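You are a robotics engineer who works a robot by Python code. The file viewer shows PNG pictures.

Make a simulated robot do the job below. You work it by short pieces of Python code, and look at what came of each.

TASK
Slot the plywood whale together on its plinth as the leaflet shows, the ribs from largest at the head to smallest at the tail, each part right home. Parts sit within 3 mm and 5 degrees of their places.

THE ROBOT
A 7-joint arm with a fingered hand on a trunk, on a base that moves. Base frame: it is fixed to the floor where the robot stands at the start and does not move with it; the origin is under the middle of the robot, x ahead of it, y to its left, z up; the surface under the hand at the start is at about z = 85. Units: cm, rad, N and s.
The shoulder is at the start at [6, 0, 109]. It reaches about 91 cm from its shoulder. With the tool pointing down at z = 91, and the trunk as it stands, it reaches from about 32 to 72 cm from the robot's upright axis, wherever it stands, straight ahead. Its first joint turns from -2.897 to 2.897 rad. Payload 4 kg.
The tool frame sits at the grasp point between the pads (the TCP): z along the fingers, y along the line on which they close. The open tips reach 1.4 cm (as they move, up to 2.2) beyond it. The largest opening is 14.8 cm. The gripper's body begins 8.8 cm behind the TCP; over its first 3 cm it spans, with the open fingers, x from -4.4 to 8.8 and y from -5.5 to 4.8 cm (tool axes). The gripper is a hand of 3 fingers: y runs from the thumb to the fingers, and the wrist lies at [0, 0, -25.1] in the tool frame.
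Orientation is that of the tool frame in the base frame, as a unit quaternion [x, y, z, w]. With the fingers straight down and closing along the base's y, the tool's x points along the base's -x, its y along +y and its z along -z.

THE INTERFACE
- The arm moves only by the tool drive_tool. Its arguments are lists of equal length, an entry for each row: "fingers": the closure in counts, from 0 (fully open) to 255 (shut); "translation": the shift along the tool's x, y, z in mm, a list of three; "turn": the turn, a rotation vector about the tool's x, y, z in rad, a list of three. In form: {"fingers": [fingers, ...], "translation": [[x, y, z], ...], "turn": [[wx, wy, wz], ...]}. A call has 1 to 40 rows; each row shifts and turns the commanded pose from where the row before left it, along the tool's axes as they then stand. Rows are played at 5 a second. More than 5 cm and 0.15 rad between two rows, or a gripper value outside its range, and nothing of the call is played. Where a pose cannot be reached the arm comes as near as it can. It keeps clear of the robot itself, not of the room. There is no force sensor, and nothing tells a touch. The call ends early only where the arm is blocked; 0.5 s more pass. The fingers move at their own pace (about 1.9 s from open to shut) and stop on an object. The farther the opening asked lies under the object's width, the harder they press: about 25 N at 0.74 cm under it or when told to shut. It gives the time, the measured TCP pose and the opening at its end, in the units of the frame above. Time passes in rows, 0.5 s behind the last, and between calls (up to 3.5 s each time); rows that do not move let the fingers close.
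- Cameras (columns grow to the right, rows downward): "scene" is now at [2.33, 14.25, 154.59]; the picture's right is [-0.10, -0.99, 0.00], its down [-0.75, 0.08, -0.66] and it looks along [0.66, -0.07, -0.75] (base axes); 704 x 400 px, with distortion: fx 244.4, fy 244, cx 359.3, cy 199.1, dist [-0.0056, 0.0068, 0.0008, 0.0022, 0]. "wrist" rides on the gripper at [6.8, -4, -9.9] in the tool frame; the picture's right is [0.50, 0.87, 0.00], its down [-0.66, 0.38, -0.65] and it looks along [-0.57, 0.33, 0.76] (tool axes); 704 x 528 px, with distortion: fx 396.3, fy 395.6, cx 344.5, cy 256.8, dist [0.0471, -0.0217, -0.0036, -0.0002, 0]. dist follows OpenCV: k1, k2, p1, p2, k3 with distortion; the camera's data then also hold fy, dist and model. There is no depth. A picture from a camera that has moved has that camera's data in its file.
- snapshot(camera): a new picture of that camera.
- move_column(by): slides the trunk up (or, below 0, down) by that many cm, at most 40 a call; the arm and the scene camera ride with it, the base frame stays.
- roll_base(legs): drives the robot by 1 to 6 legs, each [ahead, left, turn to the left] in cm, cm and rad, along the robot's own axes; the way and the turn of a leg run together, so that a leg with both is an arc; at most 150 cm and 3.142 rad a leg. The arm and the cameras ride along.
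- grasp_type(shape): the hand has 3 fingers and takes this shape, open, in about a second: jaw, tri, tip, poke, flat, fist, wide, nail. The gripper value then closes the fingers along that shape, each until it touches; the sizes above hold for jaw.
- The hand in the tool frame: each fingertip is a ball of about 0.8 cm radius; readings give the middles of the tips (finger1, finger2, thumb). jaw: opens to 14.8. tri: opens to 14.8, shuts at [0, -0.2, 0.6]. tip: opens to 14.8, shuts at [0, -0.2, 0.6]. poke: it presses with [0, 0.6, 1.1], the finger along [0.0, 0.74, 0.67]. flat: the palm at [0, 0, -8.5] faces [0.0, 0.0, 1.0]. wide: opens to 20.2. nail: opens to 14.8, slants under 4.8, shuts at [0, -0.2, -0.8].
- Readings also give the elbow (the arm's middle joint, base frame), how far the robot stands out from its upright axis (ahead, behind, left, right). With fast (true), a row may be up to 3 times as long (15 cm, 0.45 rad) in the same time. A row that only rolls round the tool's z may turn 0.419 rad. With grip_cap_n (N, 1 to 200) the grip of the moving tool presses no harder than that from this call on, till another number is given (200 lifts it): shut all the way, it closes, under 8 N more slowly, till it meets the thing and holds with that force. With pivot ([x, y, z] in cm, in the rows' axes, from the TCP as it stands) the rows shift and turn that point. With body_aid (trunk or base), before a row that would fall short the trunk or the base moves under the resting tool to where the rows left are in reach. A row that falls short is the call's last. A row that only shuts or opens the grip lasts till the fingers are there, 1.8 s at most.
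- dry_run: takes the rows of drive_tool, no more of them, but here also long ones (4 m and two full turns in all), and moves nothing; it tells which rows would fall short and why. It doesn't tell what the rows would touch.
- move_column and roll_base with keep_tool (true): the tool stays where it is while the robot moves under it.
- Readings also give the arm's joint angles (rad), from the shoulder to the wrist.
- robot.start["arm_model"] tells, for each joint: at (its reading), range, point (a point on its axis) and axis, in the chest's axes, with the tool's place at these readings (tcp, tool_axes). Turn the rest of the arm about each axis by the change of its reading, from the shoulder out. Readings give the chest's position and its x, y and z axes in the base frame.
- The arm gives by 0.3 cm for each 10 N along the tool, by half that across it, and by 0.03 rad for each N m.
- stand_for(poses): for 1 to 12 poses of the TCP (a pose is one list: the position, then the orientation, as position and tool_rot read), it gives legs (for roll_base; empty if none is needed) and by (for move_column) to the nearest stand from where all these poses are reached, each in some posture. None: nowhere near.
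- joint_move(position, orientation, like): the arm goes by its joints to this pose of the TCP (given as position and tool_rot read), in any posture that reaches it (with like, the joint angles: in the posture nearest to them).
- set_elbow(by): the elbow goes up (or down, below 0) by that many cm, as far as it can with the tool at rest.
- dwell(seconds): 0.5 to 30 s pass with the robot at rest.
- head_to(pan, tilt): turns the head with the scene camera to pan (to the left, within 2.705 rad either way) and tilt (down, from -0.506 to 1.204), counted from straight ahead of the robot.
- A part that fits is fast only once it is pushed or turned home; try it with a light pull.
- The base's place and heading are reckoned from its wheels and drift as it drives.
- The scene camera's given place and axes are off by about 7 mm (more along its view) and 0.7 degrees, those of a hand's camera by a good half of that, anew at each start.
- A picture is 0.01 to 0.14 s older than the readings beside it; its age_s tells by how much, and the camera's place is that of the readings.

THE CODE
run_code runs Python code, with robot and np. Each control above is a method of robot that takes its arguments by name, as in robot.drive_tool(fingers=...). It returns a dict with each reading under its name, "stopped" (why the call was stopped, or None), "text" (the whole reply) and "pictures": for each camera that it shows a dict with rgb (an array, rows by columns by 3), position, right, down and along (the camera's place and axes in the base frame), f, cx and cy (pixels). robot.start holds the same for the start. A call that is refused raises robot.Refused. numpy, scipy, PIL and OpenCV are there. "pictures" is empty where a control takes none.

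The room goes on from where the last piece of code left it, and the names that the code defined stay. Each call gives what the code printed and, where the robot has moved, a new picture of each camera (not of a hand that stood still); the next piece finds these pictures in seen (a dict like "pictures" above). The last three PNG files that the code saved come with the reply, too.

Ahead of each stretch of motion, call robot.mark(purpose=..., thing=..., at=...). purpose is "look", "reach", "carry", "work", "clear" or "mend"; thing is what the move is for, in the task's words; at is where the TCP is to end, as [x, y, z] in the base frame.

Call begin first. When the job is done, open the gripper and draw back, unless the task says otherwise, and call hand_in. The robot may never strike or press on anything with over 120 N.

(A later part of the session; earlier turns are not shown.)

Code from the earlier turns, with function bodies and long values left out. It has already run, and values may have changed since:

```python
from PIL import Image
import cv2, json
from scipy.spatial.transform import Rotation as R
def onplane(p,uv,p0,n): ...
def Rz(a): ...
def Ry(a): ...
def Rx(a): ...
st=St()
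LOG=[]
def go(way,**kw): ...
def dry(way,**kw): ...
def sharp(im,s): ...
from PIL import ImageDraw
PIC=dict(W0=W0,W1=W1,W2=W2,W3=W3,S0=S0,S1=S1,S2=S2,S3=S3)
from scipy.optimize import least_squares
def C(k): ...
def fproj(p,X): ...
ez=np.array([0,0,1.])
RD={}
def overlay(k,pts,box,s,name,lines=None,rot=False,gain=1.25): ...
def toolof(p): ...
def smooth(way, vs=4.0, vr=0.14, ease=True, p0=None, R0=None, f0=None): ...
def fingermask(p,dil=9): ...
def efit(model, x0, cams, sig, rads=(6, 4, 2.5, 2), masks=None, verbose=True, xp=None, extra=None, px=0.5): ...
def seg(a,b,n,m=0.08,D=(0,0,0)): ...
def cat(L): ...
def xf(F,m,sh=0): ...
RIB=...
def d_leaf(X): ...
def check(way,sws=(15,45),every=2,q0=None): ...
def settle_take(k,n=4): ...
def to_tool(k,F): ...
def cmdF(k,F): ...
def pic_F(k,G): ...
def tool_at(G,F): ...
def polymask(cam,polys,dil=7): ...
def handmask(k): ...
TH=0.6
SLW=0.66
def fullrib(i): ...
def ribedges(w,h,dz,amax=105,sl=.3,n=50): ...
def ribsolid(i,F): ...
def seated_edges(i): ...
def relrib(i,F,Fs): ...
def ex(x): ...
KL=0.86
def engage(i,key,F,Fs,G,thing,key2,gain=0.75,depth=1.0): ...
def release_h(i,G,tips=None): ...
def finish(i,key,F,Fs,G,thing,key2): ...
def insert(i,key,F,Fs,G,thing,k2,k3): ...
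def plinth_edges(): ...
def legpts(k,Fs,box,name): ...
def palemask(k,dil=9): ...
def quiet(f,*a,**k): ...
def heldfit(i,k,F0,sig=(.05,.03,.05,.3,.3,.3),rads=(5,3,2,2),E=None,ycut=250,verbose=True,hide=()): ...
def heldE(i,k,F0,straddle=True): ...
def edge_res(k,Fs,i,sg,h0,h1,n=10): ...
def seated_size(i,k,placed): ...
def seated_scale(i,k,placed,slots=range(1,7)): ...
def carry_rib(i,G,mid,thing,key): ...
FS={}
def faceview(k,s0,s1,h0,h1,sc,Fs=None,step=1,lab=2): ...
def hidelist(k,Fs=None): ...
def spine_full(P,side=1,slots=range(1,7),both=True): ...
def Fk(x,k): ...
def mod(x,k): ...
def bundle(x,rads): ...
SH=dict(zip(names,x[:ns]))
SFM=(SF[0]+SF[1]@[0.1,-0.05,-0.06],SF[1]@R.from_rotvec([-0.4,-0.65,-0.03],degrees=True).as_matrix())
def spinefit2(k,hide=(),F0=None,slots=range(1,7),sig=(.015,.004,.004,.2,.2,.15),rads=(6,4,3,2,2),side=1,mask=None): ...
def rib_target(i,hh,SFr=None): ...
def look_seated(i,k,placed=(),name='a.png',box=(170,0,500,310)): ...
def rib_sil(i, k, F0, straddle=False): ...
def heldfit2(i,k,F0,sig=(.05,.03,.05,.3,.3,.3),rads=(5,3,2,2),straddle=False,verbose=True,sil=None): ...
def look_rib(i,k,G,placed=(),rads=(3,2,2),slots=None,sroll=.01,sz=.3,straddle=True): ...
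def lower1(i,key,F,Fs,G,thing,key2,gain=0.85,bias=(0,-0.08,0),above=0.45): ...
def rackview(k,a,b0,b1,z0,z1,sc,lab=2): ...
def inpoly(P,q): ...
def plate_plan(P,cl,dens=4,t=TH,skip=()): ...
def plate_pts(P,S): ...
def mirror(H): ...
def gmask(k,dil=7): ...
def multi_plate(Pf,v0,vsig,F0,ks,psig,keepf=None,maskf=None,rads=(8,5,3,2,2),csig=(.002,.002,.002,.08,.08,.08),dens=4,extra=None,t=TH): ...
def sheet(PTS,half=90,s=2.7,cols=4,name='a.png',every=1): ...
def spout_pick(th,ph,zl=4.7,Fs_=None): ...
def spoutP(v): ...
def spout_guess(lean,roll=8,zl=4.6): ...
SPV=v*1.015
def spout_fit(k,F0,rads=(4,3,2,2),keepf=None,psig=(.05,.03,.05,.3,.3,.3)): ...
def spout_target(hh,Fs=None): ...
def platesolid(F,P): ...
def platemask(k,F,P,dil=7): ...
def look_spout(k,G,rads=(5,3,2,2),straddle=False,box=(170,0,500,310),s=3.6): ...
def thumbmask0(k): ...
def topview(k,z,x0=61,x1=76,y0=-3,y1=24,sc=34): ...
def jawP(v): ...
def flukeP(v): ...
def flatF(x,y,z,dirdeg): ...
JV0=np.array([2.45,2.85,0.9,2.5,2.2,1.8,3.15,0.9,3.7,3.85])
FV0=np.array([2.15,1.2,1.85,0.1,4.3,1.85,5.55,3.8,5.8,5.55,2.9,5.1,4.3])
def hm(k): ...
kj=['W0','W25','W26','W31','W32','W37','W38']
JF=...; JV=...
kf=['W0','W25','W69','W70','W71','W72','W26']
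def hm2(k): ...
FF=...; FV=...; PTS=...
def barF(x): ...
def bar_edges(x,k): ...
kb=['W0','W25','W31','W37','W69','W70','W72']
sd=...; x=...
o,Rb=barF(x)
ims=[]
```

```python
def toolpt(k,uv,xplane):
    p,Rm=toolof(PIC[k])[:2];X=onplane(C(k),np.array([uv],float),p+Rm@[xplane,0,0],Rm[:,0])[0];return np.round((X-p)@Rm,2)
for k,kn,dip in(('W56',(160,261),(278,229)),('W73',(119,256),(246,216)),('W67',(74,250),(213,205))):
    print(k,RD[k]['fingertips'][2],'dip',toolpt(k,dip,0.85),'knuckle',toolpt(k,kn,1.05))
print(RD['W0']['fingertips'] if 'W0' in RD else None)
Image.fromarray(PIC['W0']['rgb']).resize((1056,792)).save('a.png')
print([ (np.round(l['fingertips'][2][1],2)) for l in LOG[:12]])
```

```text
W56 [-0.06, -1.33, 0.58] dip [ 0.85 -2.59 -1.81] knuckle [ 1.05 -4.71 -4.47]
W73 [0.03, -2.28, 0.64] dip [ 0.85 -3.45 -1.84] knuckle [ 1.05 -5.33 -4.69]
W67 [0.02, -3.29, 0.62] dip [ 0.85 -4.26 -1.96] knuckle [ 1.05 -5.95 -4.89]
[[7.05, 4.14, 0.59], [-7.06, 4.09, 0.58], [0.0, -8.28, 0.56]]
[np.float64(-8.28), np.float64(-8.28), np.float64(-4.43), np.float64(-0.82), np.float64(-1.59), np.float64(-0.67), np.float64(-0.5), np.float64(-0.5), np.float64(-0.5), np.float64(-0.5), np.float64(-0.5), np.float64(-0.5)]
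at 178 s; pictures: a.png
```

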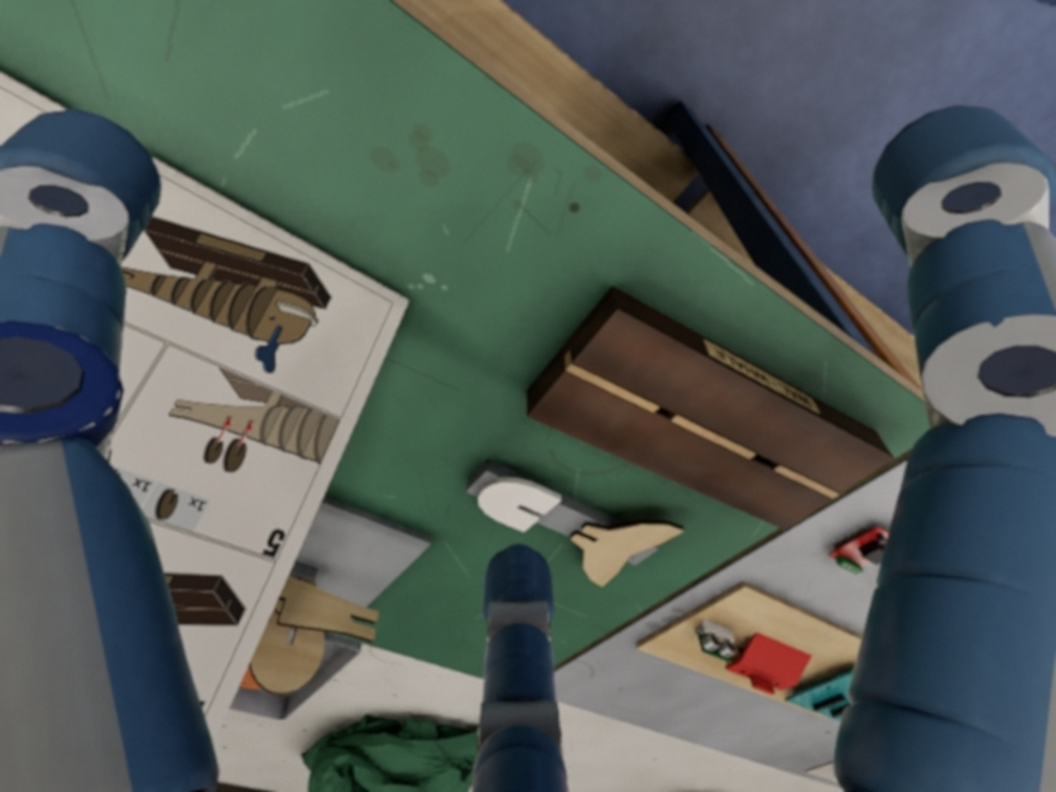

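```python
FDIR=[np.array([np.cos(np.radians(a)),np.sin(np.radians(a)),0]) for a in(30,150,270)]
def hand_balls(rhos):
    rhos=np.ones(3)*rhos;S=[];lab=[]
    for j,(d,rho) in enumerate(zip(FDIR,rhos)):
        J=[(d*rho+[0,0,.6],.8),(d*(1.45+.85*rho)+[0,0,-1.72-.07*rho],.95),(d*(3.88+.63*rho)+[0,0,-4.2-.21*rho],1.15),(d*3.6+[0,0,-9.8],1.2)]
        for m,((a,ra),(b,rb)) in enumerate(zip(J[:-1],J[1:])):
            for u in np.linspace(0,1,9): S.append((*(a+(b-a)*u),ra+(rb-ra)*u));lab.append('f%d.%d'%(j+1,m))
    V=[3.6*np.array([np.cos(np.radians(a)),np.sin(np.radians(a))]) for a in range(30,391,60)]
    for a,b in zip(V[:-1],V[1:]):
        for u in np.linspace(0,1,7):
            c=a+(b-a)*u;nrm=c/np.linalg.norm(c)
            S.append((*(c+nrm*.75),-9.0,.5));S.append((*c,-10.2,1.25));S.append((*c,-11.5,1.25));lab+=['palm']*3
    for c,r_ in(((6.8,-3.9,-11),2.6),((4.5,-2.6,-13),3),((0,0,-16),4.5)): S.append((*c,r_));lab.append('cam')
    S=np.array(S);return S[:,:3],S[:,3],np.array(lab)
def poly_sd(P,q):
    a=P[None];b=np.roll(P,-1,0)[None];d=b-a;t=np.clip(((q[:,None]-a)*d).sum(-1)/(d*d).sum(-1),0,1);ds=np.linalg.norm(q[:,None]-a-t[...,None]*d,axis=-1).min(1)
    return np.where(inpoly(P,q),-ds,ds)
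def plate_sd(F,P,X,t=TH):
    L=(X-F[0])@F[1];a=poly_sd(P,L[:,[0,2]]);b=np.abs(L[:,1])-t/2
    return np.hypot(np.maximum(a,0),np.maximum(b,0))+np.minimum(np.maximum(a,b),0)
SPINEP=np.array([(-18.65,-1.15),(-16.1,-1.15),(-10.1,-1.87),(6.9,-4.7),(12.5,-4.55),(13.9,-4.0),(15.1,-3.1),(15.55,-2.0),(15.55,2.2),(15.1,3.6),(14.05,4.7),(12.4,5.35),(10.6,5.5),(6.9,5.3),(-10.1,2.3),(-16.1,1.5),(-18.65,1.5)])
def ribP(i): d=RIB[i];a=np.linspace(0,2*np.pi,40,endpoint=False);return np.c_[d['w']*np.cos(a),np.where(np.sin(a)>0,1,KL)*d['h']*np.sin(a)]
def whale_clear(p,Rm,rhos,Fs=None,verbose=True):
    Fs=SFM if Fs is None else Fs;H,rh,lab=hand_balls(rhos);X=p+H@Rm.T;out={}
    for n,(F_,P) in{'spout':(spout_target(0,Fs),spoutP(SPV)),'spine':(Fs,SPINEP),'rib1':(rib_target(1,0,Fs),ribP(1)),'rib6':(rib_target(6,0,Fs),ribP(6))}.items():
        d=plate_sd(F_,P,X)-rh;j=d.argmin();out[n]=(round(d[j],2),str(lab[j]))
    return out
# jaw frame: x across, y up, z along toward the round end
def jaw_target(out,Fs=None,pitch=0):
    Fs=SFM if Fs is None else Fs;Rj=np.c_[Fs[1][:,1],Fs[1][:,2],Fs[1][:,0]]
    return Fs[0]+Fs[1]@[SH['ms']+0.05+out,0,SH['mh']],Rj@Rx(pitch)
def rim_grasp(P,phi,alpha,v0,roll=0,pad=0.76,c0=(0,0)):
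    # tool frame in the plate frame; phi=0: tool +x along plate +z, fingers down; alpha: lean toward +z
    R0=np.c_[[0,0,1.],[0,0,0],[0,-1.,0]];R0[:,1]=np.cross(R0[:,2],R0[:,0])
    Rg=Rx(alpha)@Rz(roll)@Ry(phi)@R0;I=(np.zeros(3),np.eye(3))
    def tips(x): return np.array([x[0],v0,x[1]])+x[2]*np.array(FDIR)@Rg.T
    s=least_squares(lambda x:plate_sd(I,P,tips(x))-pad,[c0[0],c0[1],4.0]);T=tips(s.x)
    N=np.array([[(plate_sd(I,P,(t+e*1e-3)[None])-plate_sd(I,P,(t-e*1e-3)[None]))[0]/2e-3 for e in np.eye(3)] for t in T])
    ang=np.degrees(np.arccos(np.clip((N*(np.array(FDIR)@Rg.T)).sum(1),-1,1)))
    return (np.array([s.x[0],v0,s.x[1]])-Rg@[0,0,.6],Rg),s.x[2],T,ang
def barclr(T): return np.hypot(np.maximum(np.abs(T[:,0])-1.64,0),np.maximum(T[:,1]+0.3,0))-0.8
for phi in(-8,-4,0,4,8):
    Tg,rho,T,ang=rim_grasp(jawP(JV),phi,6,0.0);print('phi',phi,'rho %.2f'%rho,np.round(T,2).tolist(),'ang',np.round(ang),'bar',np.round(barclr(T),2))
    for e,pt in((0.75,0),(0.75,4),(0.55,4)):
        Fj=jaw_target(3.07-e,pitch=pt);p_,R_=Fj[0]+Fj[1]@Tg[0],Fj[1]@Tg[1];print('    e',e,'pitch',pt,whale_clear(p_,R_,rho))
print(np.round(R_,2))
```

```text
phi -8 rho 3.84 [[-2.63, -0.32, 3.19], [-1.7, 0.37, -3.36], [3.54, -0.06, 0.71]] ang [23. 22.  5.] bar [ 0.19 -0.12  1.12]
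    e 0.75 pitch 0 {'spout': (np.float64(-1.14), 'f2.2'), 'spine': (np.float64(0.6), 'f2.0'), 'rib1': (np.float64(1.48), 'f2.1'), 'rib6': (np.float64(18.78), 'f2.1')}
    e 0.75 pitch 4 {'spout': (np.float64(-0.84), 'f2.2'), 'spine': (np.float64(0.6), 'f2.0'), 'rib1': (np.float64(1.97), 'f2.1'), 'rib6': (np.float64(19.27), 'f2.1')}
    e 0.55 pitch 4 {'spout': (np.float64(-0.66), 'f2.2'), 'spine': (np.float64(0.6), 'f2.0'), 'rib1': (np.float64(2.16), 'f2.1'), 'rib6': (np.float64(19.46), 'f2.1')}
phi -4 rho 3.92 [[-2.53, -0.34, 3.37], [-2.05, 0.37, -3.36], [3.58, -0.03, 0.41]] ang [23. 26.  4.] bar [ 0.09 -0.02  1.16]
    e 0.75 pitch 0 {'spout': (np.float64(-1.03), 'f2.2'), 'spine': (np.float64(0.95), 'f2.0'), 'rib1': (np.float64(1.65), 'f2.1'), 'rib6': (np.float64(18.92), 'f2.1')}
    e 0.75 pitch 4 {'spout': (np.float64(-0.61), 'f2.2'), 'spine': (np.float64(0.95), 'f2.0'), 'rib1': (np.float64(2.14), 'f2.1'), 'rib6': (np.float64(19.41), 'f2.1')}
    e 0.55 pitch 4 {'spout': (np.float64(-0.47), 'f2.2'), 'spine': (np.float64(0.95), 'f2.0'), 'rib1': (np.float64(2.33), 'f2.1'), 'rib6': (np.float64(19.61), 'f2.1')}
phi 0 rho 3.99 [[-2.41, -0.36, 3.51], [-2.41, 0.36, -3.36], [3.58, 0.0, 0.07]] ang [14. 30.  0.] bar [-0.03  0.21  1.16]
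    e 0.75 pitch 0 {'spout': (np.float64(-0.81), 'f2.2'), 'spine': (np.float64(1.31), 'f2.0'), 'rib1': (np.float64(1.86), 'f2.1'), 'rib6': (np.float64(19.08), 'f2.1')}
    e 0.75 pitch 4 {'spout': (np.float64(-0.36), 'f2.2'), 'spine': (np.float64(1.31), 'f2.0'), 'rib1': (np.float64(2.36), 'f2.1'), 'rib6': (np.float64(19.57), 'f2.1')}
    e 0.55 pitch 4 {'spout': (np.float64(-0.24), 'f2.2'), 'spine': (np.float64(1.31), 'f2.0'), 'rib1': (np.float64(2.54), 'f2.1'), 'rib6': (np.float64(19.76), 'f2.1')}
phi 4 rho 4.07 [[-2.26, -0.38, 3.62], [-2.75, 0.35, -3.36], [3.58, 0.03, -0.29]] ang [ 8. 34.  4.] bar [-0.18  0.49  1.16]
    e 0.75 pitch 0 {'spout': (np.float64(-0.59), 'f2.2'), 'spine': (np.float64(1.65), 'f2.0'), 'rib1': (np.float64(2.1), 'f2.1'), 'rib6': (np.float64(19.26), 'f2.1')}
    e 0.75 pitch 4 {'spout': (np.float64(-0.21), 'f2.2'), 'spine': (np.float64(1.65), 'f2.0'), 'rib1': (np.float64(2.56), 'f2.1'), 'rib6': (np.float64(19.74), 'f2.1')}
    e 0.55 pitch 4 {'spout': (np.float64(-0.02), 'f2.2'), 'spine': (np.float64(1.65), 'f2.0'), 'rib1': (np.float64(2.75), 'f2.1'), 'rib6': (np.float64(19.93), 'f2.1')}
phi 8 rho 4.14 [[-2.08, -0.4, 3.75], [-3.08, 0.34, -3.32], [3.58, 0.06, -0.65]] ang [13. 18.  8.] bar [-0.36  0.77  1.17]
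    e 0.75 pitch 0 {'spout': (np.float64(-0.44), 'f2.2'), 'spine': (np.float64(1.98), 'f2.0'), 'rib1': (np.float64(2.39), 'f2.1'), 'rib6': (np.float64(19.49), 'f2.1')}
    e 0.75 pitch 4 {'spout': (np.float64(-0.01), 'f2.2'), 'spine': (np.float64(1.98), 'f2.0'), 'rib1': (np.float64(2.8), 'f2.1'), 'rib6': (np.float64(19.97), 'f2.1')}
    e 0.55 pitch 4 {'spout': (np.float64(0.17), 'f2.2'), 'spine': (np.float64(1.98), 'f2.0'), 'rib1': (np.float64(2.99), 'f2.1'), 'rib6': (np.float64(20.16), 'f2.1')}
[[-0.11  0.99  0.  ]
 [ 0.98  0.11 -0.16]
 [-0.16 -0.02 -0.99]]
at 178 s; pictures: none, as the robot has not moved
```

```python
def rho_of(c): return 8.28-0.0295*c
def whale_clear(p,Rm,rhos,Fs=None,extra=None):
    Fs=SFM if Fs is None else Fs;H,rh,lab=hand_balls(rhos);X=p+H@Rm.T;out={}
    if extra is not None: X=np.vstack([X,extra]);rh=np.r_[rh,np.zeros(len(extra))];lab=np.r_[lab,['part']*len(extra)]
    for n,L in{'spout':[(spout_target(0,Fs),spoutP(SPV))],'spine':[(Fs,SPINEP)],'ribs':[(rib_target(i,0,Fs),ribP(i)) for i in range(1,7)]}.items():
        d=np.min([plate_sd(F_,P,X) for F_,P in L],0)-rh;j=d.argmin();out[n]=(round(float(d[j]),2),str(lab[j]))
    d=X[:,2]-rh-85.35;out['table']=(round(float(d.min()),2),str(lab[d.argmin()]))
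    d=d_leaf(X)-rh;out['leaf']=(round(float(d.min()),2),str(lab[d.argmin()]))
    return out
def path_clear(way,G=None,P=None,skip=0):
    best={};p0,R0,f0=st.p,st.R,st.f
    for i,w in enumerate(way):
        if i<skip: continue
        ex=None
        if G is not None:
            Pd=np.vstack([P+(np.roll(P,-1,0)-P)*u for u in(0,.33,.66)]);ex=platesolid((w[0]+w[1]@G[0],w[1]@G[1]),Pd)
        for n,v in whale_clear(np.array(w[0]),w[1],max(rho_of(w[2]),.8),extra=ex).items():
            if n not in best or v[0]<best[n][0]: best[n]=(*v,i)
    print(best)
def side_grasp(alpha,lf=0.2,vf=0.03):
    R0=np.c_[[0,0,0.],[0,0,-1.],[0,-1.,0]];R0[:,0]=np.cross(R0[:,1],R0[:,2]);Rg=Rx(alpha)@R0
    rho=(JV[1]+0.77)/0.866
    return np.array([0,vf,lf])-Rg@[0,rho/2,0.6],Rg
Tg=side_grasp(6);print(np.round(Tg[1],2))
for e in(1.5,1.9,2.3,3.07):
    Fj=jaw_target(3.07-e);p_,R_=Fj[0]+Fj[1]@Tg[0],Fj[1]@Tg[1];print(e,np.round(p_,1),whale_clear(p_,R_,[4.15,4.15,3.56]))
check([(p_,R_,160)],q0=[-1.3,.5,-.7,1.6,.3,.9,2.2])
JF=(np.array([JF[0][0]-0.05,JF[0][1]+0.03,87.1]),flatF(0,0,0,-95.4)[1])
gp,gR=JF[0]+JF[1]@Tg[0],JF[1]@Tg[1];print(gp,gR[:,2]);print(whale_clear(gp,gR,5.0))
way=smooth([(st.p+[0,0,3.6],st.R,195),((58,19,107.5),None,150),((65.5,7.5,99),gR,112),(gp+[0,0,4.0],gR,111)],vs=3.8,vr=.12)
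path_clear(way);check(way);dr=dry(way)
```

```text
[[-1.    0.    0.  ]
 [ 0.    0.1  -0.99]
 [ 0.   -0.99 -0.1 ]]
1.5 [51.8 29.5 94.3] {'spout': (0.9, 'palm'), 'spine': (2.49, 'f2.0'), 'ribs': (5.76, 'f2.1'), 'table': (7.2, 'f3.0'), 'leaf': (37.88, 'f1.1')}
1.9 [51.8 29.1 94.3] {'spout': (0.5, 'palm'), 'spine': (2.49, 'f2.0'), 'ribs': (5.37, 'f2.1'), 'table': (7.2, 'f3.0'), 'leaf': (37.48, 'f1.1')}
2.3 [51.8 28.7 94.3] {'spout': (0.1, 'palm'), 'spine': (2.49, 'f2.0'), 'ribs': (4.99, 'f2.1'), 'table': (7.19, 'f3.0'), 'leaf': (37.08, 'f1.1')}
3.07 [51.8 27.9 94.3] {'spout': (-0.67, 'palm'), 'spine': (1.93, 'f3.0'), 'ribs': (4.24, 'f2.1'), 'table': (7.19, 'f3.0'), 'leaf': (36.32, 'f1.1')}
sw 15 arm clr 42.7 hand clr 36.3 ikerr 0.00 maxreach 51.1 q [-1.184  0.745 -0.391  1.606  0.251  0.916  2.317]
sw 45 arm clr 43.1 hand clr 36.3 ikerr 0.00 maxreach 51.1 q [-1.553  0.985 -1.009  1.606  0.819  1.113  1.93 ]
[66.926  2.392 87.51 ] [ 0.01   0.104 -0.995]
{'spout': (19.3, 'f1.1'), 'spine': (5.97, 'cam'), 'ribs': (6.09, 'cam'), 'table': (0.24, 'f3.0'), 'leaf': (7.78, 'cam')}
{'spout': (0.58, 'f1.0', 0), 'spine': (3.7, 'f3.0', 0), 'ribs': (4.3, 'f3.0', 0), 'table': (4.24, 'f3.0', 11), 'leaf': (8.25, 'cam', 11)}
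sw 15 arm clr 10.0 hand clr 8.2 ikerr 0.00 maxreach 48.0 q [-0.513  0.719 -0.404  1.777  0.557  0.735 -1.698]
sw 45 arm clr 10.0 hand clr 8.2 ikerr 0.00 maxreach 48.0 q [-0.913  0.982 -1.016  1.777  1.111  1.043 -2.053]
12 rows: every row is in reach
fingertips at the last pose, as now bent (base frame): [[65.2, 3.7, 91.0], [69.0, 3.4, 91.1], [66.8, 0.2, 90.6]]
at 178 s; pictures: scene, wrist
```

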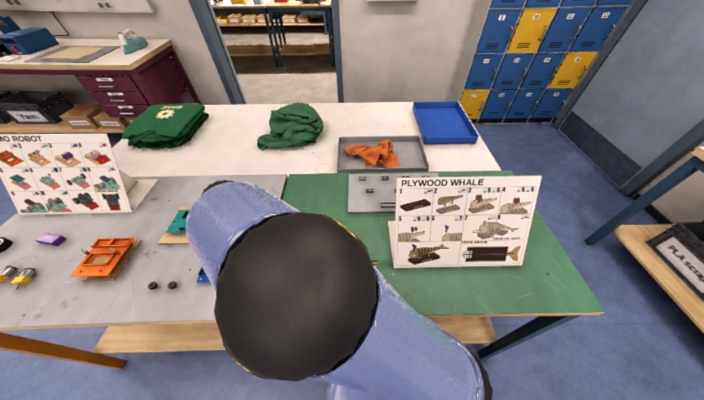

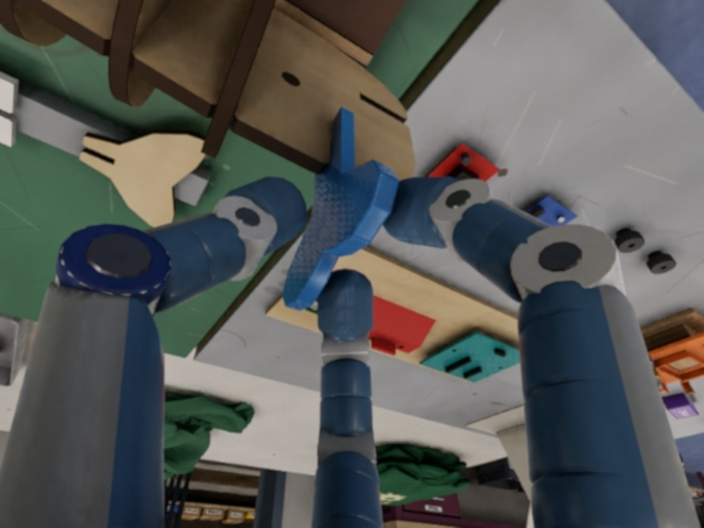

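```python
def dense(way,n=4):
    out=[];p0,R0,f0=st.p,st.R,st.f
    for w in way:
        p1=np.array(w[0],float);R1=R0 if w[1] is None else w[1];f1=f0 if w[2] is None else w[2];rv=R.from_matrix(R0.T@R1).as_rotvec()
        for u in(np.arange(n)+1)/n: out.append((p0+(p1-p0)*u,R0@R.from_rotvec(rv*u).as_matrix(),f0+(f1-f0)*u))
        p0,R0,f0=p1,R1,f1
    return out
way=smooth([(st.p+[0,0,4.2],st.R,190),((58,19,108),None,150),((65.5,7.5,99),gR,112),(gp+[0,0,4.0],gR,111)],vs=3.6,vr=.12)
path_clear(dense(way));print(np.round([w[0] for w in way[:4]],1))
robot.mark(purpose='reach',thing='jaw',at=gp.tolist())
r=go(way);settle_take('W74')
v,F,PTS,FK=multi_plate(jawP,JV,[.001]*10,JF,['W74'],(.003,.02,.003,.3,.3,.3),maskf=lambda k:fingermask(PIC[k],7),csig=[1e-4]*6,rads=(10,6,3,2,2))
print(F[0],cmdF('W74',F)[0]-JF[0]);sheet(PTS,half=130,s=4,cols=1)
```

```text
{'spout': (0.53, 'f1.0', 0), 'spine': (2.42, 'f3.0', 0), 'ribs': (3.23, 'f3.0', 0), 'table': (4.24, 'f3.0', 47), 'leaf': (8.25, 'cam', 47)}
[[ 51.4  24.8 105.8]
 [ 52.3  24.1 108.2]
 [ 55.   21.8 108.1]
 [ 57.6  19.4 108. ]]
t 180.7 stopped None pos [67.17, 2.57, 91.42] err [ 0.244  0.178 -0.09 ] roterr deg [-0.038 -0.072  0.233] open 8.2
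  q [-0.625, 0.759, -0.553, 1.773, 0.696, 0.787, -1.798] elbow [42.5, 3.33, 137.53] base [14.51, -10.31, 0.002] chest [14.39, -9.93, 115.23] tips [[4.27, 2.41, 0.68], [-4.31, 2.47, 0.57], [0.02, -4.97, 0.54]]
shape [2.6  2.82 0.47 2.5  1.87 1.89 2.96 1.05 3.54 3.79] 
  +- [0. 0. 0. 0. 0. 0. 0. 0. 0. 0.]
drot [0.14 0.17 0.11] dpos [-0.15  0.13 -0.05] +- [0.01 0.02 0.01]
  W74 140 med 0.11 [-0.  0.  0.];
[67.005  4.765 87.229] [-0.085 -0.094  0.121]
at 181 s; pictures: scene, wrist, a.png
```

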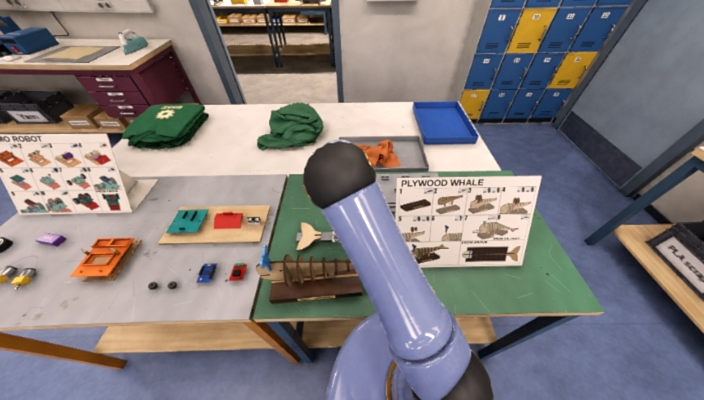

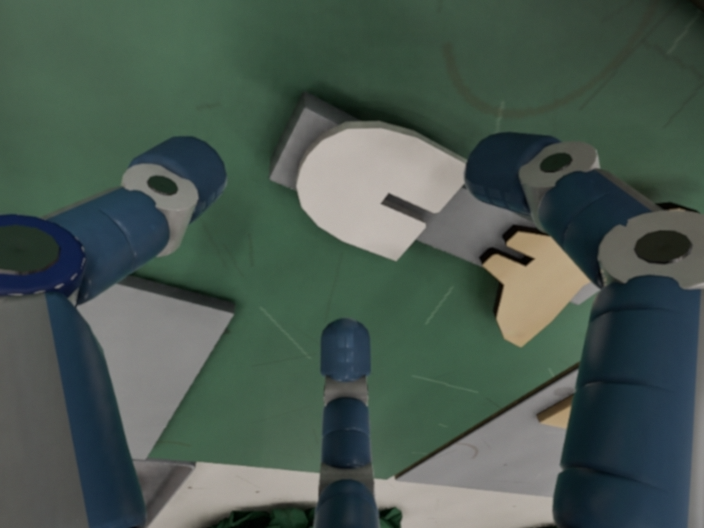

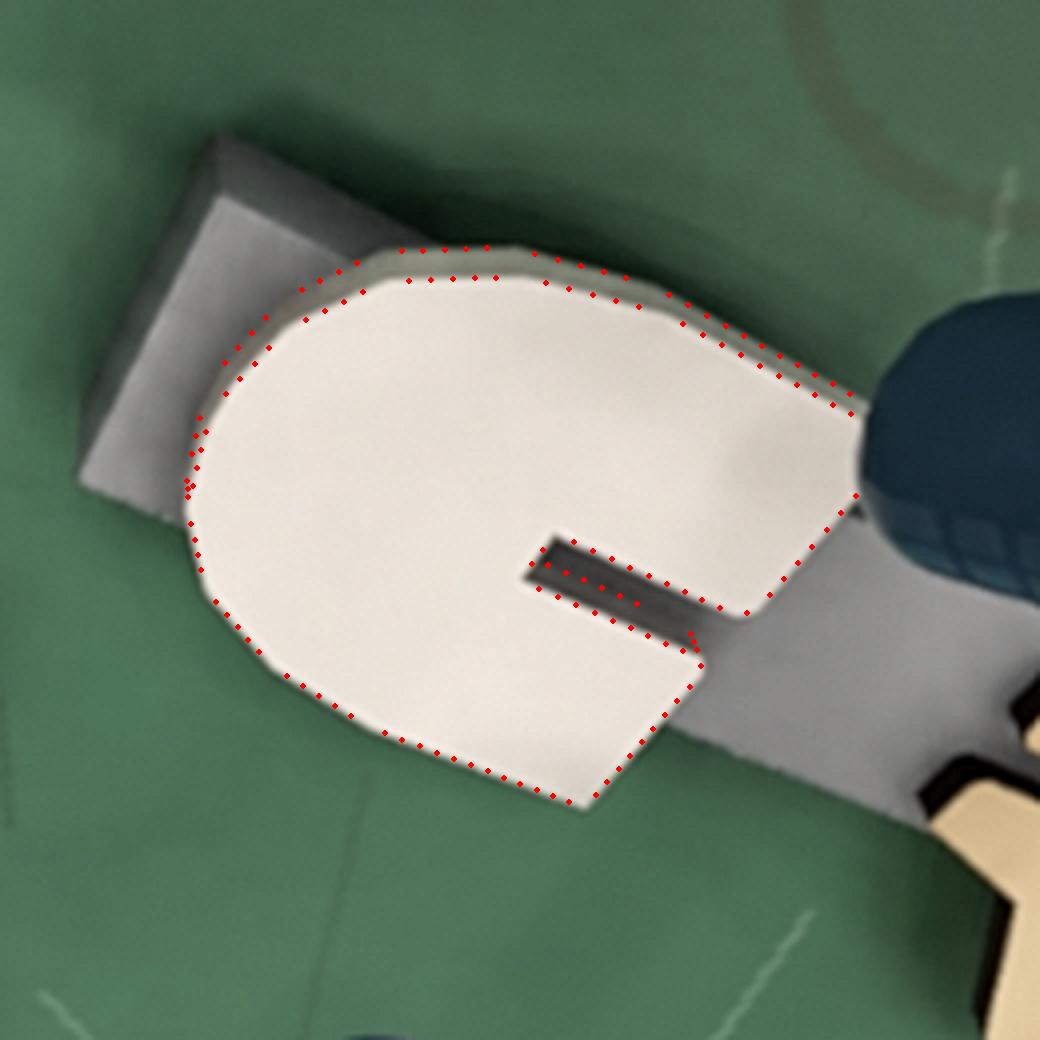

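```python
fm=lambda k:fingermask(PIC[k],9) if k=='W74' else hm(k)
JV2,JF2,PTS,FK=multi_plate(jawP,JV,[.1]*10,F,kj+['W74'],(.002,.02,.002,.3,.3,.3),maskf=fm,rads=(4,3,2,2));print(JF2[0],FK['W74'][0])
FV2,FF2,PTS_,FK_=multi_plate(flukeP,FV,[.1]*13,FF,kf+['W74'],(.002,.02,.002,.3,.3,.3),maskf=lambda k:hm(k) if k=='W74' else hm2(k),rads=(4,3,2,2));print(FF2[0],FK_['W74'][0])
Fj=FK['W74']
def barj(x,k):
    u0,u1,l1,zb=x;P=lambda u,v,l:Fj[0]+Fj[1]@[u,v,l]
    return cat([seg(P(u0,-.3,3.2),P(u0,-.3,l1),5),seg(P(u1,-.3,3.6),P(u1,-.3,l1),4),seg(P(u0,-.3,l1),P(u1,-.3,l1),10),seg(P(u0,zb,3.2),P(u0,zb,l1),5),seg(P(u0,zb,l1),P(u1*.6,zb,l1),8),seg(P(u1,-.3,-3),P(u1,-.3,-6),8)])
print(Fj[1][:,0])
x,sd,M=efit(barj,[-1.64,1.64,4.6,-1.8],{'W74':C('W74')},[.3,.3,.5,.5],rads=(6,4,2,2));print(x,sd);overlay('W74',barj(x,0)[0],(250,70,510,290),4,'a.png');
```

```text
shape [2.6  2.8  0.42 2.5  1.82 1.89 2.93 1.05 3.52 3.77] 
  +- [0.01 0.01 0.04 0.02 0.04 0.02 0.02 0.03 0.02 0.02]
drot [-0.09 -0.07  0.08] dpos [ 0.06 -0.09  0.06] +- [0.06 0.07 0.04]
  W0 135 med 0.17 [0.02 0.03 0.01];  W25 162 med 0.24 [-0.01 -0.   -0.08];  W26 160 med 0.19 [ 0.04  0.01 -0.07];  W31 162 med 0.19 [ 0.   -0.05 -0.05];  W32 136 med 0.18 [-0.03 -0.07 -0.05];  W37 141 med 0.12 [ 0.02 -0.01  0.02];  W38 104 med 0.15 [0.07 0.09 0.08];  W74 138 med 0.12 [-0.1   0.    0.14];
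[67.059  4.702 87.14 ] [66.969  4.729 87.292]
shape [ 2.22  1.2   1.79 -0.01  4.22  1.81  5.52  3.83  5.83  5.58  3.01  5.19  4.19] 
  +- [0.01 0.01 0.01 0.02 0.02 0.02 0.02 0.03 0.02 0.02 0.05 0.02 0.02]
drot [-0.04  0.09 -0.06] dpos [-0.01  0.01 -0.  ] +- [0.06 0.07 0.04]
  W0 197 med 0.11 [0.01 0.   0.04];  W25 121 med 0.16 [ 0.01  0.02 -0.01];  W69 207 med 0.12 [-0.05  0.02  0.  ];  W70 186 med 0.10 [-0.01  0.03 -0.11];  W71 185 med 0.13 [-0.04 -0.02 -0.03];  W72 182 med 0.13 [ 0.03 -0.04  0.01];  W26 60 med 0.11 [0.02 0.03 0.01];  W74 146 med 0.16 [ 0.02 -0.05  0.09];
[67.804 13.704 87.176] [67.785 13.716 87.314]
[ 0.996 -0.092  0.004]
   W74 32 of 40 inl 31 med 0.12
[-1.68   1.624  4.482 -1.819] [0.008 0.008 0.006 0.039]
at 181 s; pictures: a.png
```

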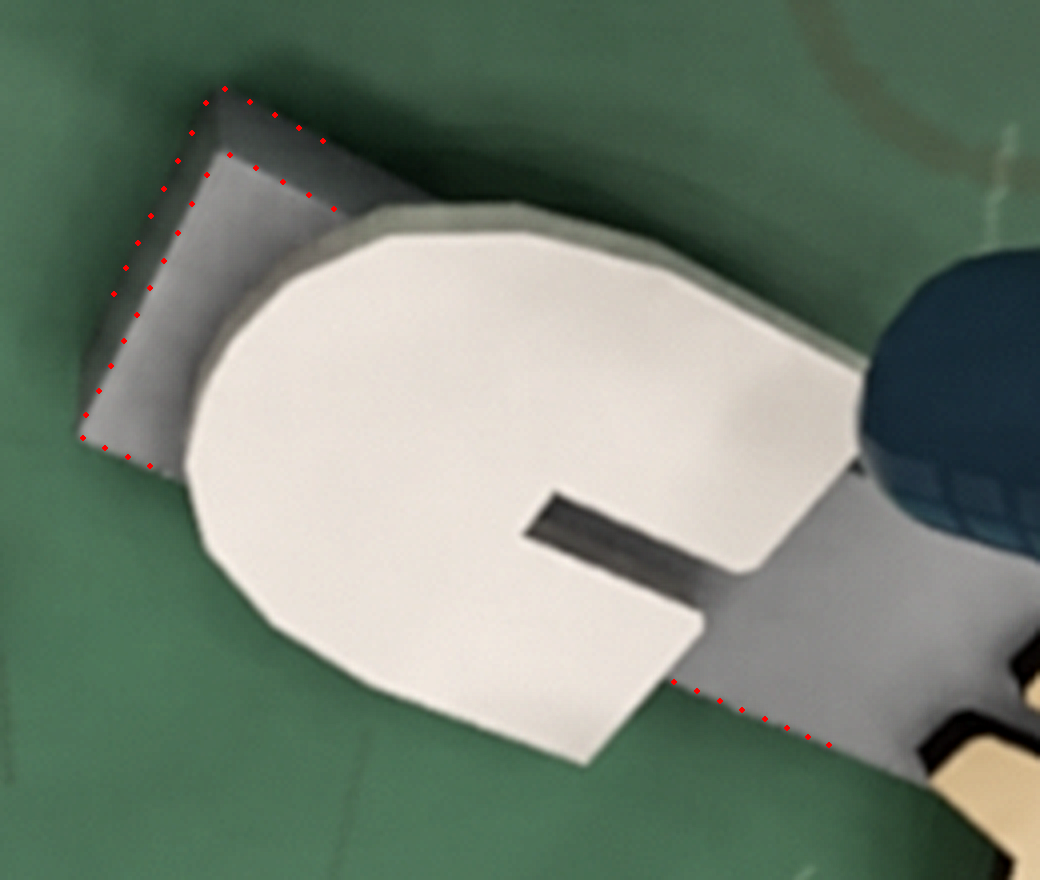

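```python
JV=JV2
Fc=cmdF('W74',Fj);Fc=(Fc[0]+[0.04,0.02,-0.09],flatF(0,0,0,np.degrees(np.arctan2(Fc[1][1,2],Fc[1][0,2])))[1]);print(Fc[0])
Tg=side_grasp(6,0.2,0.03);gp,gR=Fc[0]+Fc[1]@Tg[0],Fc[1]@Tg[1];print(gp)
r=go([(gp+[0,0,1.0],gR,115,1.6),(gp,gR,120,1.0),(gp,gR,158,1),(gp,gR,158,1)],grip_cap_n=8);settle_take('W75')
def jaw_fit(k,F0,rads=(6,4,3,2,2),psig=(.05,.03,.03,.3,.3,.3),keepf=None,mask=None):
    v,F,PTS,FK=multi_plate(jawP,JV,[.001]*10,F0,[k],psig,maskf=(lambda k:fingermask(PIC[k],7)) if mask is None else mask,csig=[1e-4]*6,rads=rads,dens=5,keepf=keepf);return F,PTS[k]
def tips_in(G,r=None): return np.round((np.array((st.last if r is None else r)['fingertips'])-G[0])@G[1],2).tolist()
def gdesc(G,G0): print('in hand o',np.round(G[0],3),'pitch,yaw,roll vs plan',np.round(R.from_matrix(G0[1].T@G[1]).as_rotvec(degrees=True),2),'tips in part',tips_in(G))
GJ0=(-Tg[1].T@Tg[0],Tg[1].T)
F,X=jaw_fit('W75',pic_F('W75',GJ0));G=to_tool('W75',F);gdesc(G,GJ0);overlay('W75',X,(190,80,530,380),3.4,'a.png');
```

```text
[67.064  4.594 87.193]
[66.841  2.291 87.604]
t 183.6 stopped None pos [67.06, 2.31, 87.74] err [0.219 0.019 0.136] roterr deg [ 0.071 -0.191  0.351] open 5.74
  q [-0.593, 0.834, -0.517, 1.772, 0.763, 0.723, -1.857] elbow [43.93, 3.66, 135.36] base [14.51, -10.32, 0.002] chest [14.39, -9.94, 115.19] tips [[3.32, 1.86, 0.67], [-3.42, 1.91, 0.68], [0.04, -3.62, 0.53]]
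shape [2.6  2.8  0.42 2.5  1.82 1.89 2.93 1.05 3.52 3.77] 
  +- [0. 0. 0. 0. 0. 0. 0. 0. 0. 0.]
drot [ 0.35  1.25 -0.07] dpos [ 0.09 -0.06  0.13] +- [0.01 0.01 0.01]
  W75 140 med 0.19 [ 0. -0. -0.];
in hand o [-0.091  2.125  0.699] pitch,yaw,roll vs plan [ 0.35  1.25 -0.07] tips in part [[-3.42, -0.0, 0.19], [3.32, 0.0, 0.29], [-0.25, -0.4, 5.73]]
at 184 s; pictures: scene, wrist, a.png
```

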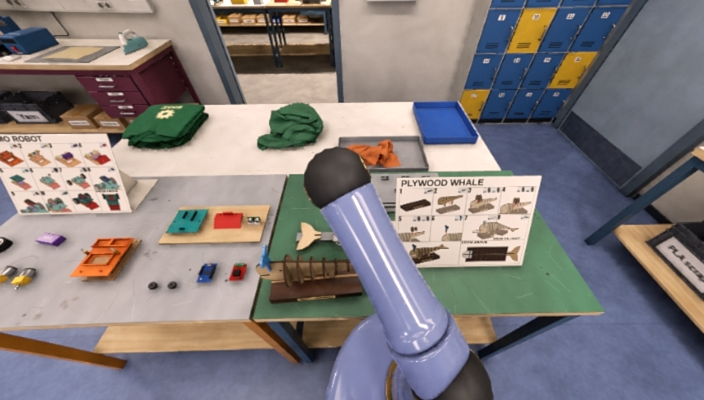

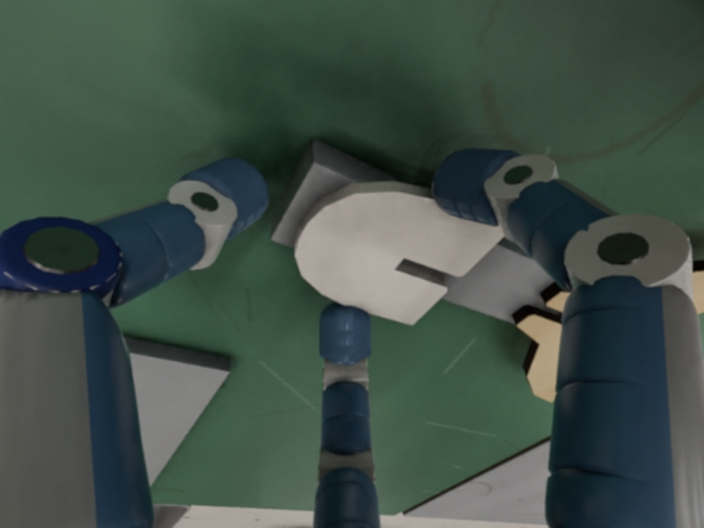

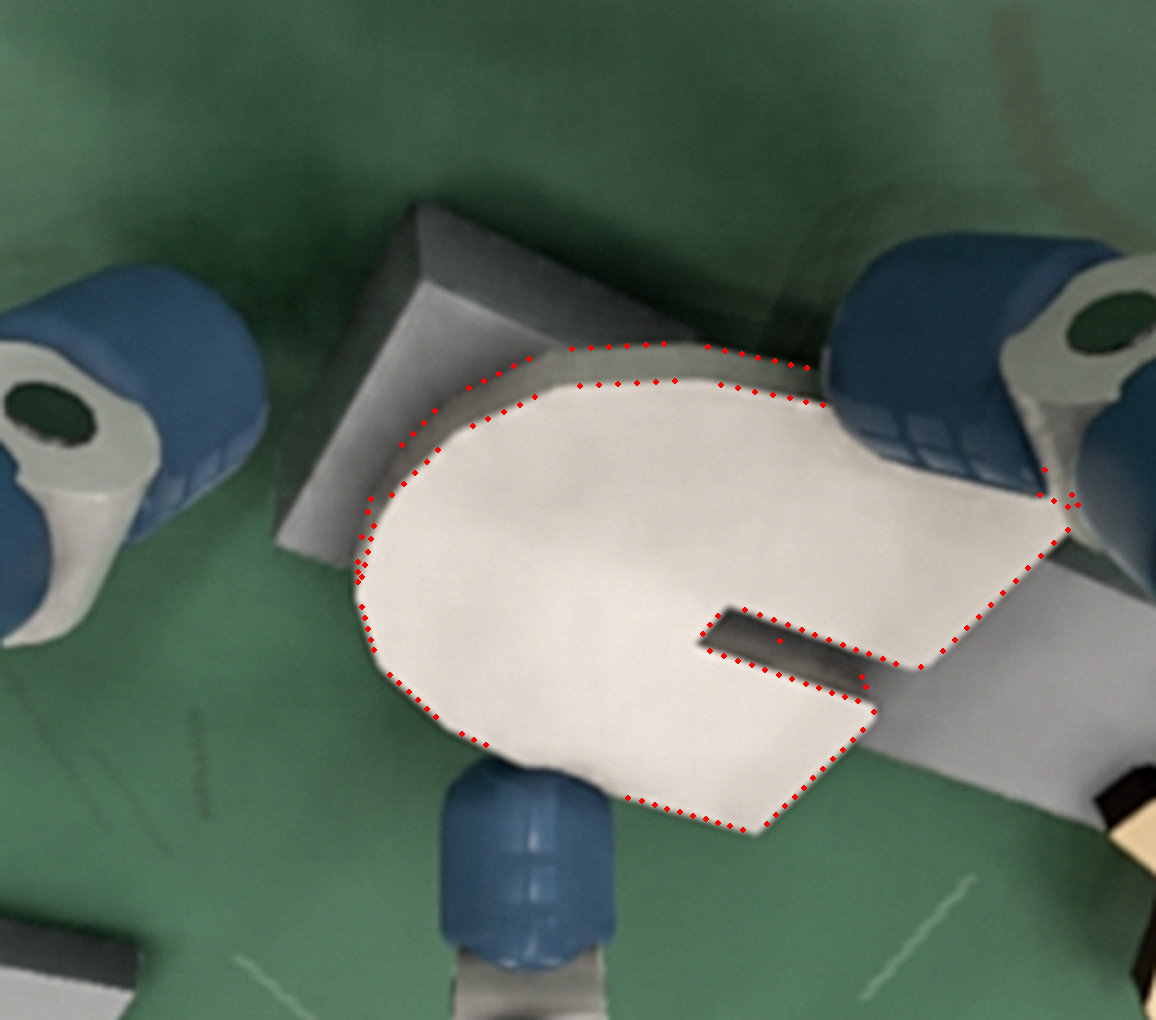

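```python
G75=G
robot.mark(purpose='carry',thing='jaw',at=(gp+[0,0,0.8]).tolist())
r=go([(gp+[0,0,0.8],gR,158,0.4)]);settle_take('W76')
F,X=jaw_fit('W76',pic_F('W76',G));G=to_tool('W76',F);gdesc(G,GJ0);overlay('W76',X,(190,80,530,380),3.4,'a.png');
```

```text
t 184.6 stopped None pos [67.04, 2.24, 88.4] err [ 0.199 -0.051 -0.004] roterr deg [-0.038 -0.072  0.356] open 5.81
  q [-0.6, 0.819, -0.525, 1.775, 0.749, 0.735, -1.847] elbow [43.58, 3.91, 135.67] base [14.51, -10.31, 0.002] chest [14.4, -9.94, 115.19] tips [[3.45, 2.01, 0.6], [-3.27, 1.88, 0.64], [0.04, -3.62, 0.53]]
shape [2.6  2.8  0.42 2.5  1.82 1.89 2.93 1.05 3.52 3.77] 
  +- [0. 0. 0. 0. 0. 0. 0. 0. 0. 0.]
drot [ 0.18 -0.21 -0.21] dpos [-0.07 -0.05  0.07] +- [0.01 0.01 0.01]
  W76 150 med 0.17 [-0. -0. -0.];
in hand o [-0.025  2.044  0.742] pitch,yaw,roll vs plan [ 0.53  1.04 -0.28] tips in part [[-3.48, 0.12, -0.02], [3.24, 0.1, 0.23], [-0.17, -0.33, 5.66]]
at 185 s; pictures: scene, wrist, a.png
```

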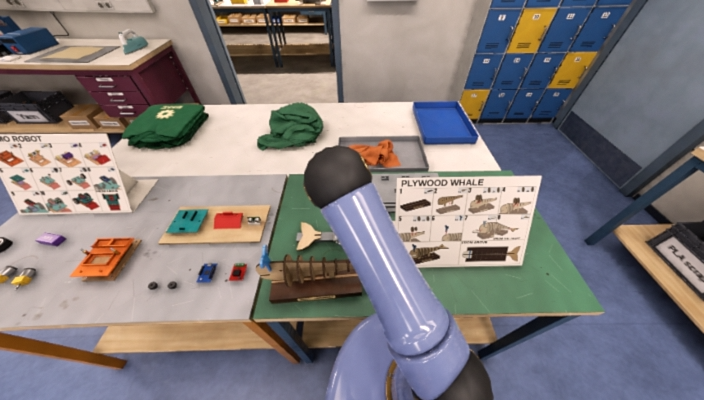

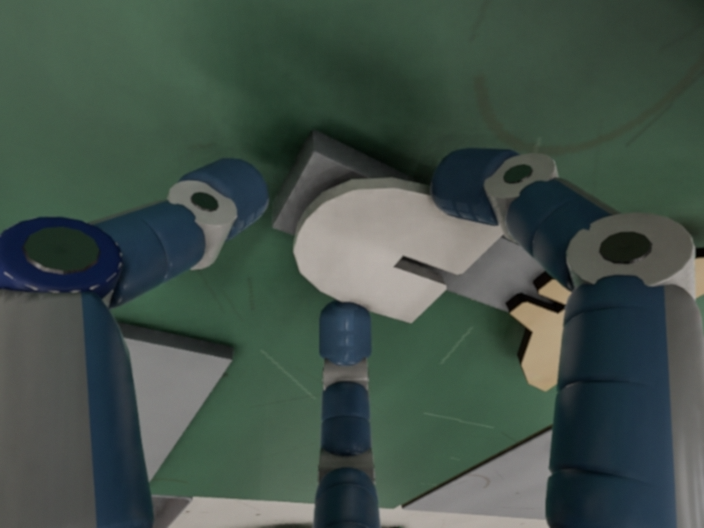

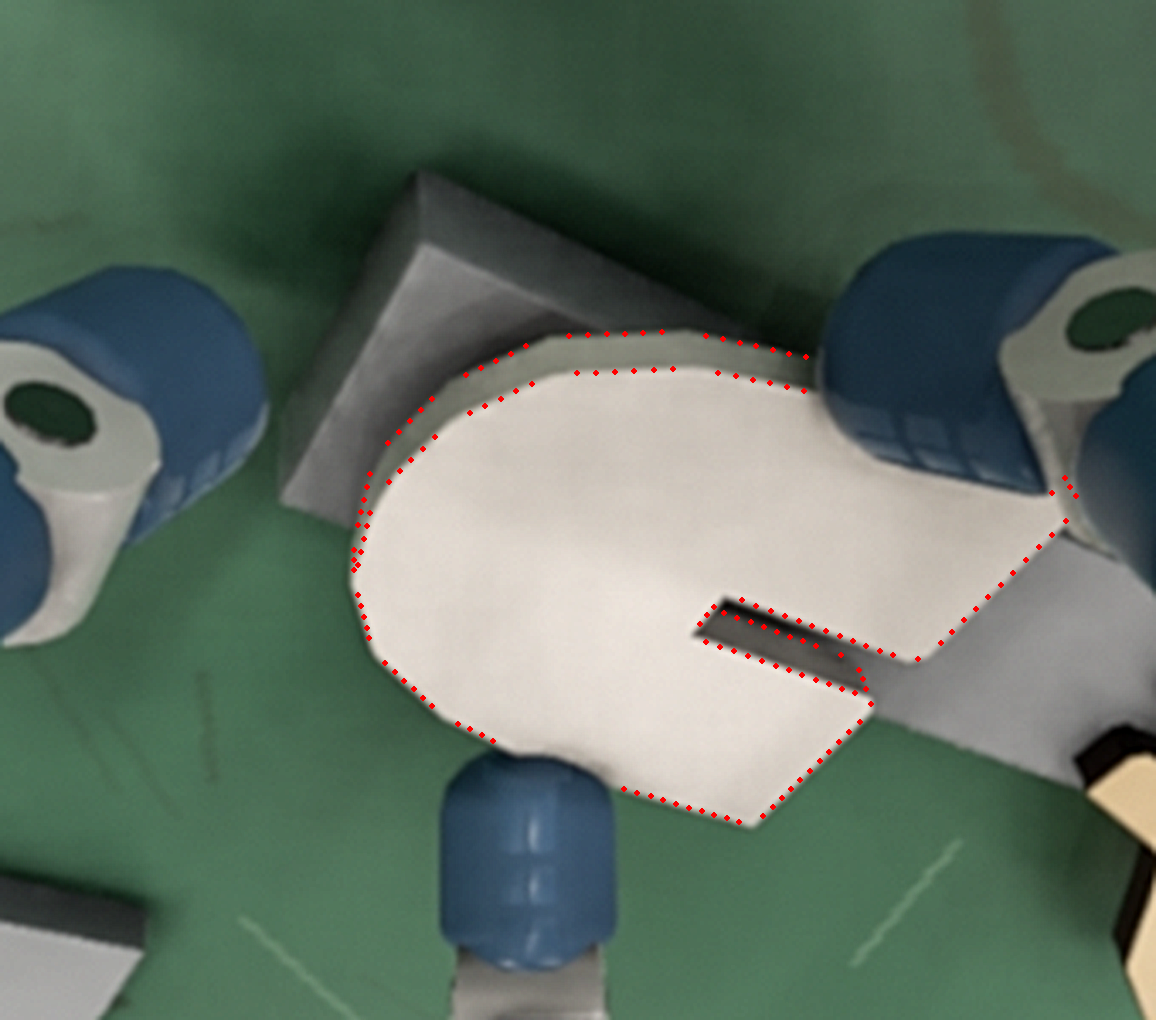

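```python
G76=G
def jaw_target(out,Fs=None,pitch=0):
    Fs=SFM if Fs is None else Fs;Rj=np.c_[Fs[1][:,1],Fs[1][:,2],Fs[1][:,0]]
    return Fs[0]+Fs[1]@[SH['ms']+0.05+out,0,SH['mh']],Rj@Rx(pitch)
SFH=(SFM[0]+SFM[1]@[-0.1,0.05,-0.16],SFM[1]@R.from_rotvec([0.35,0.12,0.18],degrees=True).as_matrix())
hp,hR=tool_at(G,jaw_target(3.07+JV[0]+0.9,SFH));hp=hp+[-0.1,0,0];print(hp,hR[:,2])
way=smooth([(gp+[0.3,0.8,3.8],Rz(-6)@gR,158),((69.5,13,95.5),Rz(-55)@gR,158),((68,28,96),Rz(-112)@gR,158),((59,37,95.5),Rz(-160)@gR,158),(hp+[0.5,2.0,0.3],hR,158)],vs=3.5,vr=.138)+[(hp+[0,0.7,0.1],hR,158,4.99,.149),(hp,hR,158,4.99,.149)]
path_clear(dense(way,2),G,jawP(JV));check(way);dr=dry(way)
```

```text
[51.806 34.157 94.265] [-0.008 -0.086 -0.996]
{'spout': (5.51, 'palm', 51), 'spine': (0.8, 'part', 51), 'ribs': (6.38, 'f3.1', 22), 'table': (2.12, 'f3.0', 0), 'leaf': (8.22, 'cam', 0)}
sw 15 arm clr 9.9 hand clr 8.7 ikerr 0.00 maxreach 63.3 q [-1.181  0.868 -0.346  1.347  0.252  1.047  2.419]
sw 45 arm clr 9.9 hand clr 8.7 ikerr 0.00 maxreach 63.3 q [-1.491  1.061 -0.942  1.347  0.796  1.214  2.103]
26 rows: every row is in reach
fingertips at the last pose, as now bent (base frame): [[55.1, 32.0, 93.8], [48.4, 32.3, 93.8], [51.9, 37.7, 93.3]]
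at 185 s; pictures: scene, wrist
```

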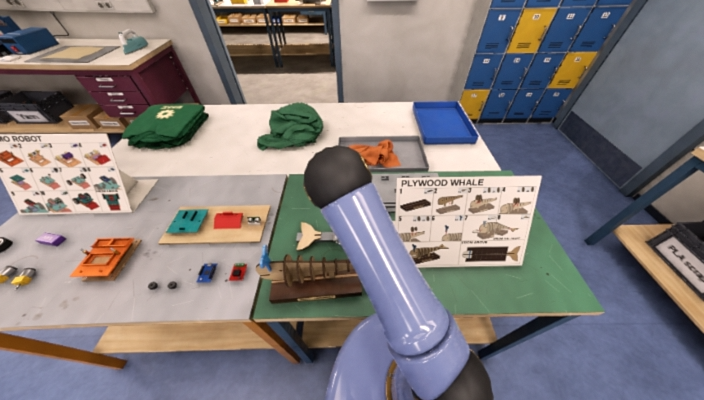

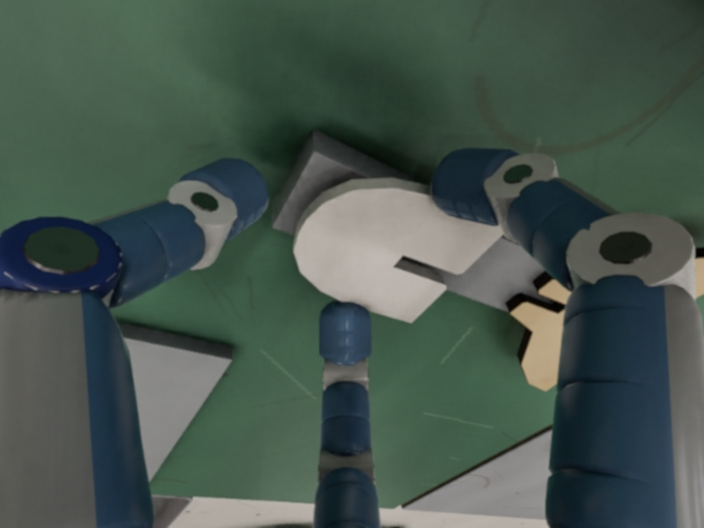

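```python
robot.mark(purpose='carry',thing='jaw',at=hp.tolist())
r=go(way);settle_take('W77')
F,X=jaw_fit('W77',pic_F('W77',G));G=to_tool('W77',F);gdesc(G,GJ0)
overlay('W77',np.vstack([X[::2],xf(SFH,spine_full(SH,-1,[]))[0]]),(230,100,704,528),2.8,'a.png');
```

```text
t 190.6 stopped None pos [51.93, 34.08, 94.13] err [ 0.124 -0.077 -0.135] roterr deg [ 0.121 -0.108  0.227] open 5.65
  q [-1.576, 1.187, -1.171, 1.353, 1.014, 1.332, 1.998] elbow [23.4, 21.47, 126.4] base [14.51, -10.31, 0.002] chest [14.52, -9.94, 115.07] tips [[3.09, 1.82, 0.59], [-3.01, 1.75, 0.46], [0.04, -3.62, 0.53]]
shape [2.6  2.8  0.42 2.5  1.82 1.89 2.93 1.05 3.52 3.77] 
  +- [0. 0. 0. 0. 0. 0. 0. 0. 0. 0.]
drot [1.82 0.75 2.28] dpos [ 0.31 -0.37 -0.36] +- [0.03 0.04 0.02]
  W77 34 med 0.70 [-0. -0. -0.];
in hand o [-0.326  2.37   1.146] pitch,yaw,roll vs plan [2.38 1.77 1.98] tips in part [[-3.41, 0.64, 0.48], [2.68, 0.55, 0.75], [-0.55, 0.25, 6.0]]
at 191 s; pictures: scene, wrist, a.png
```

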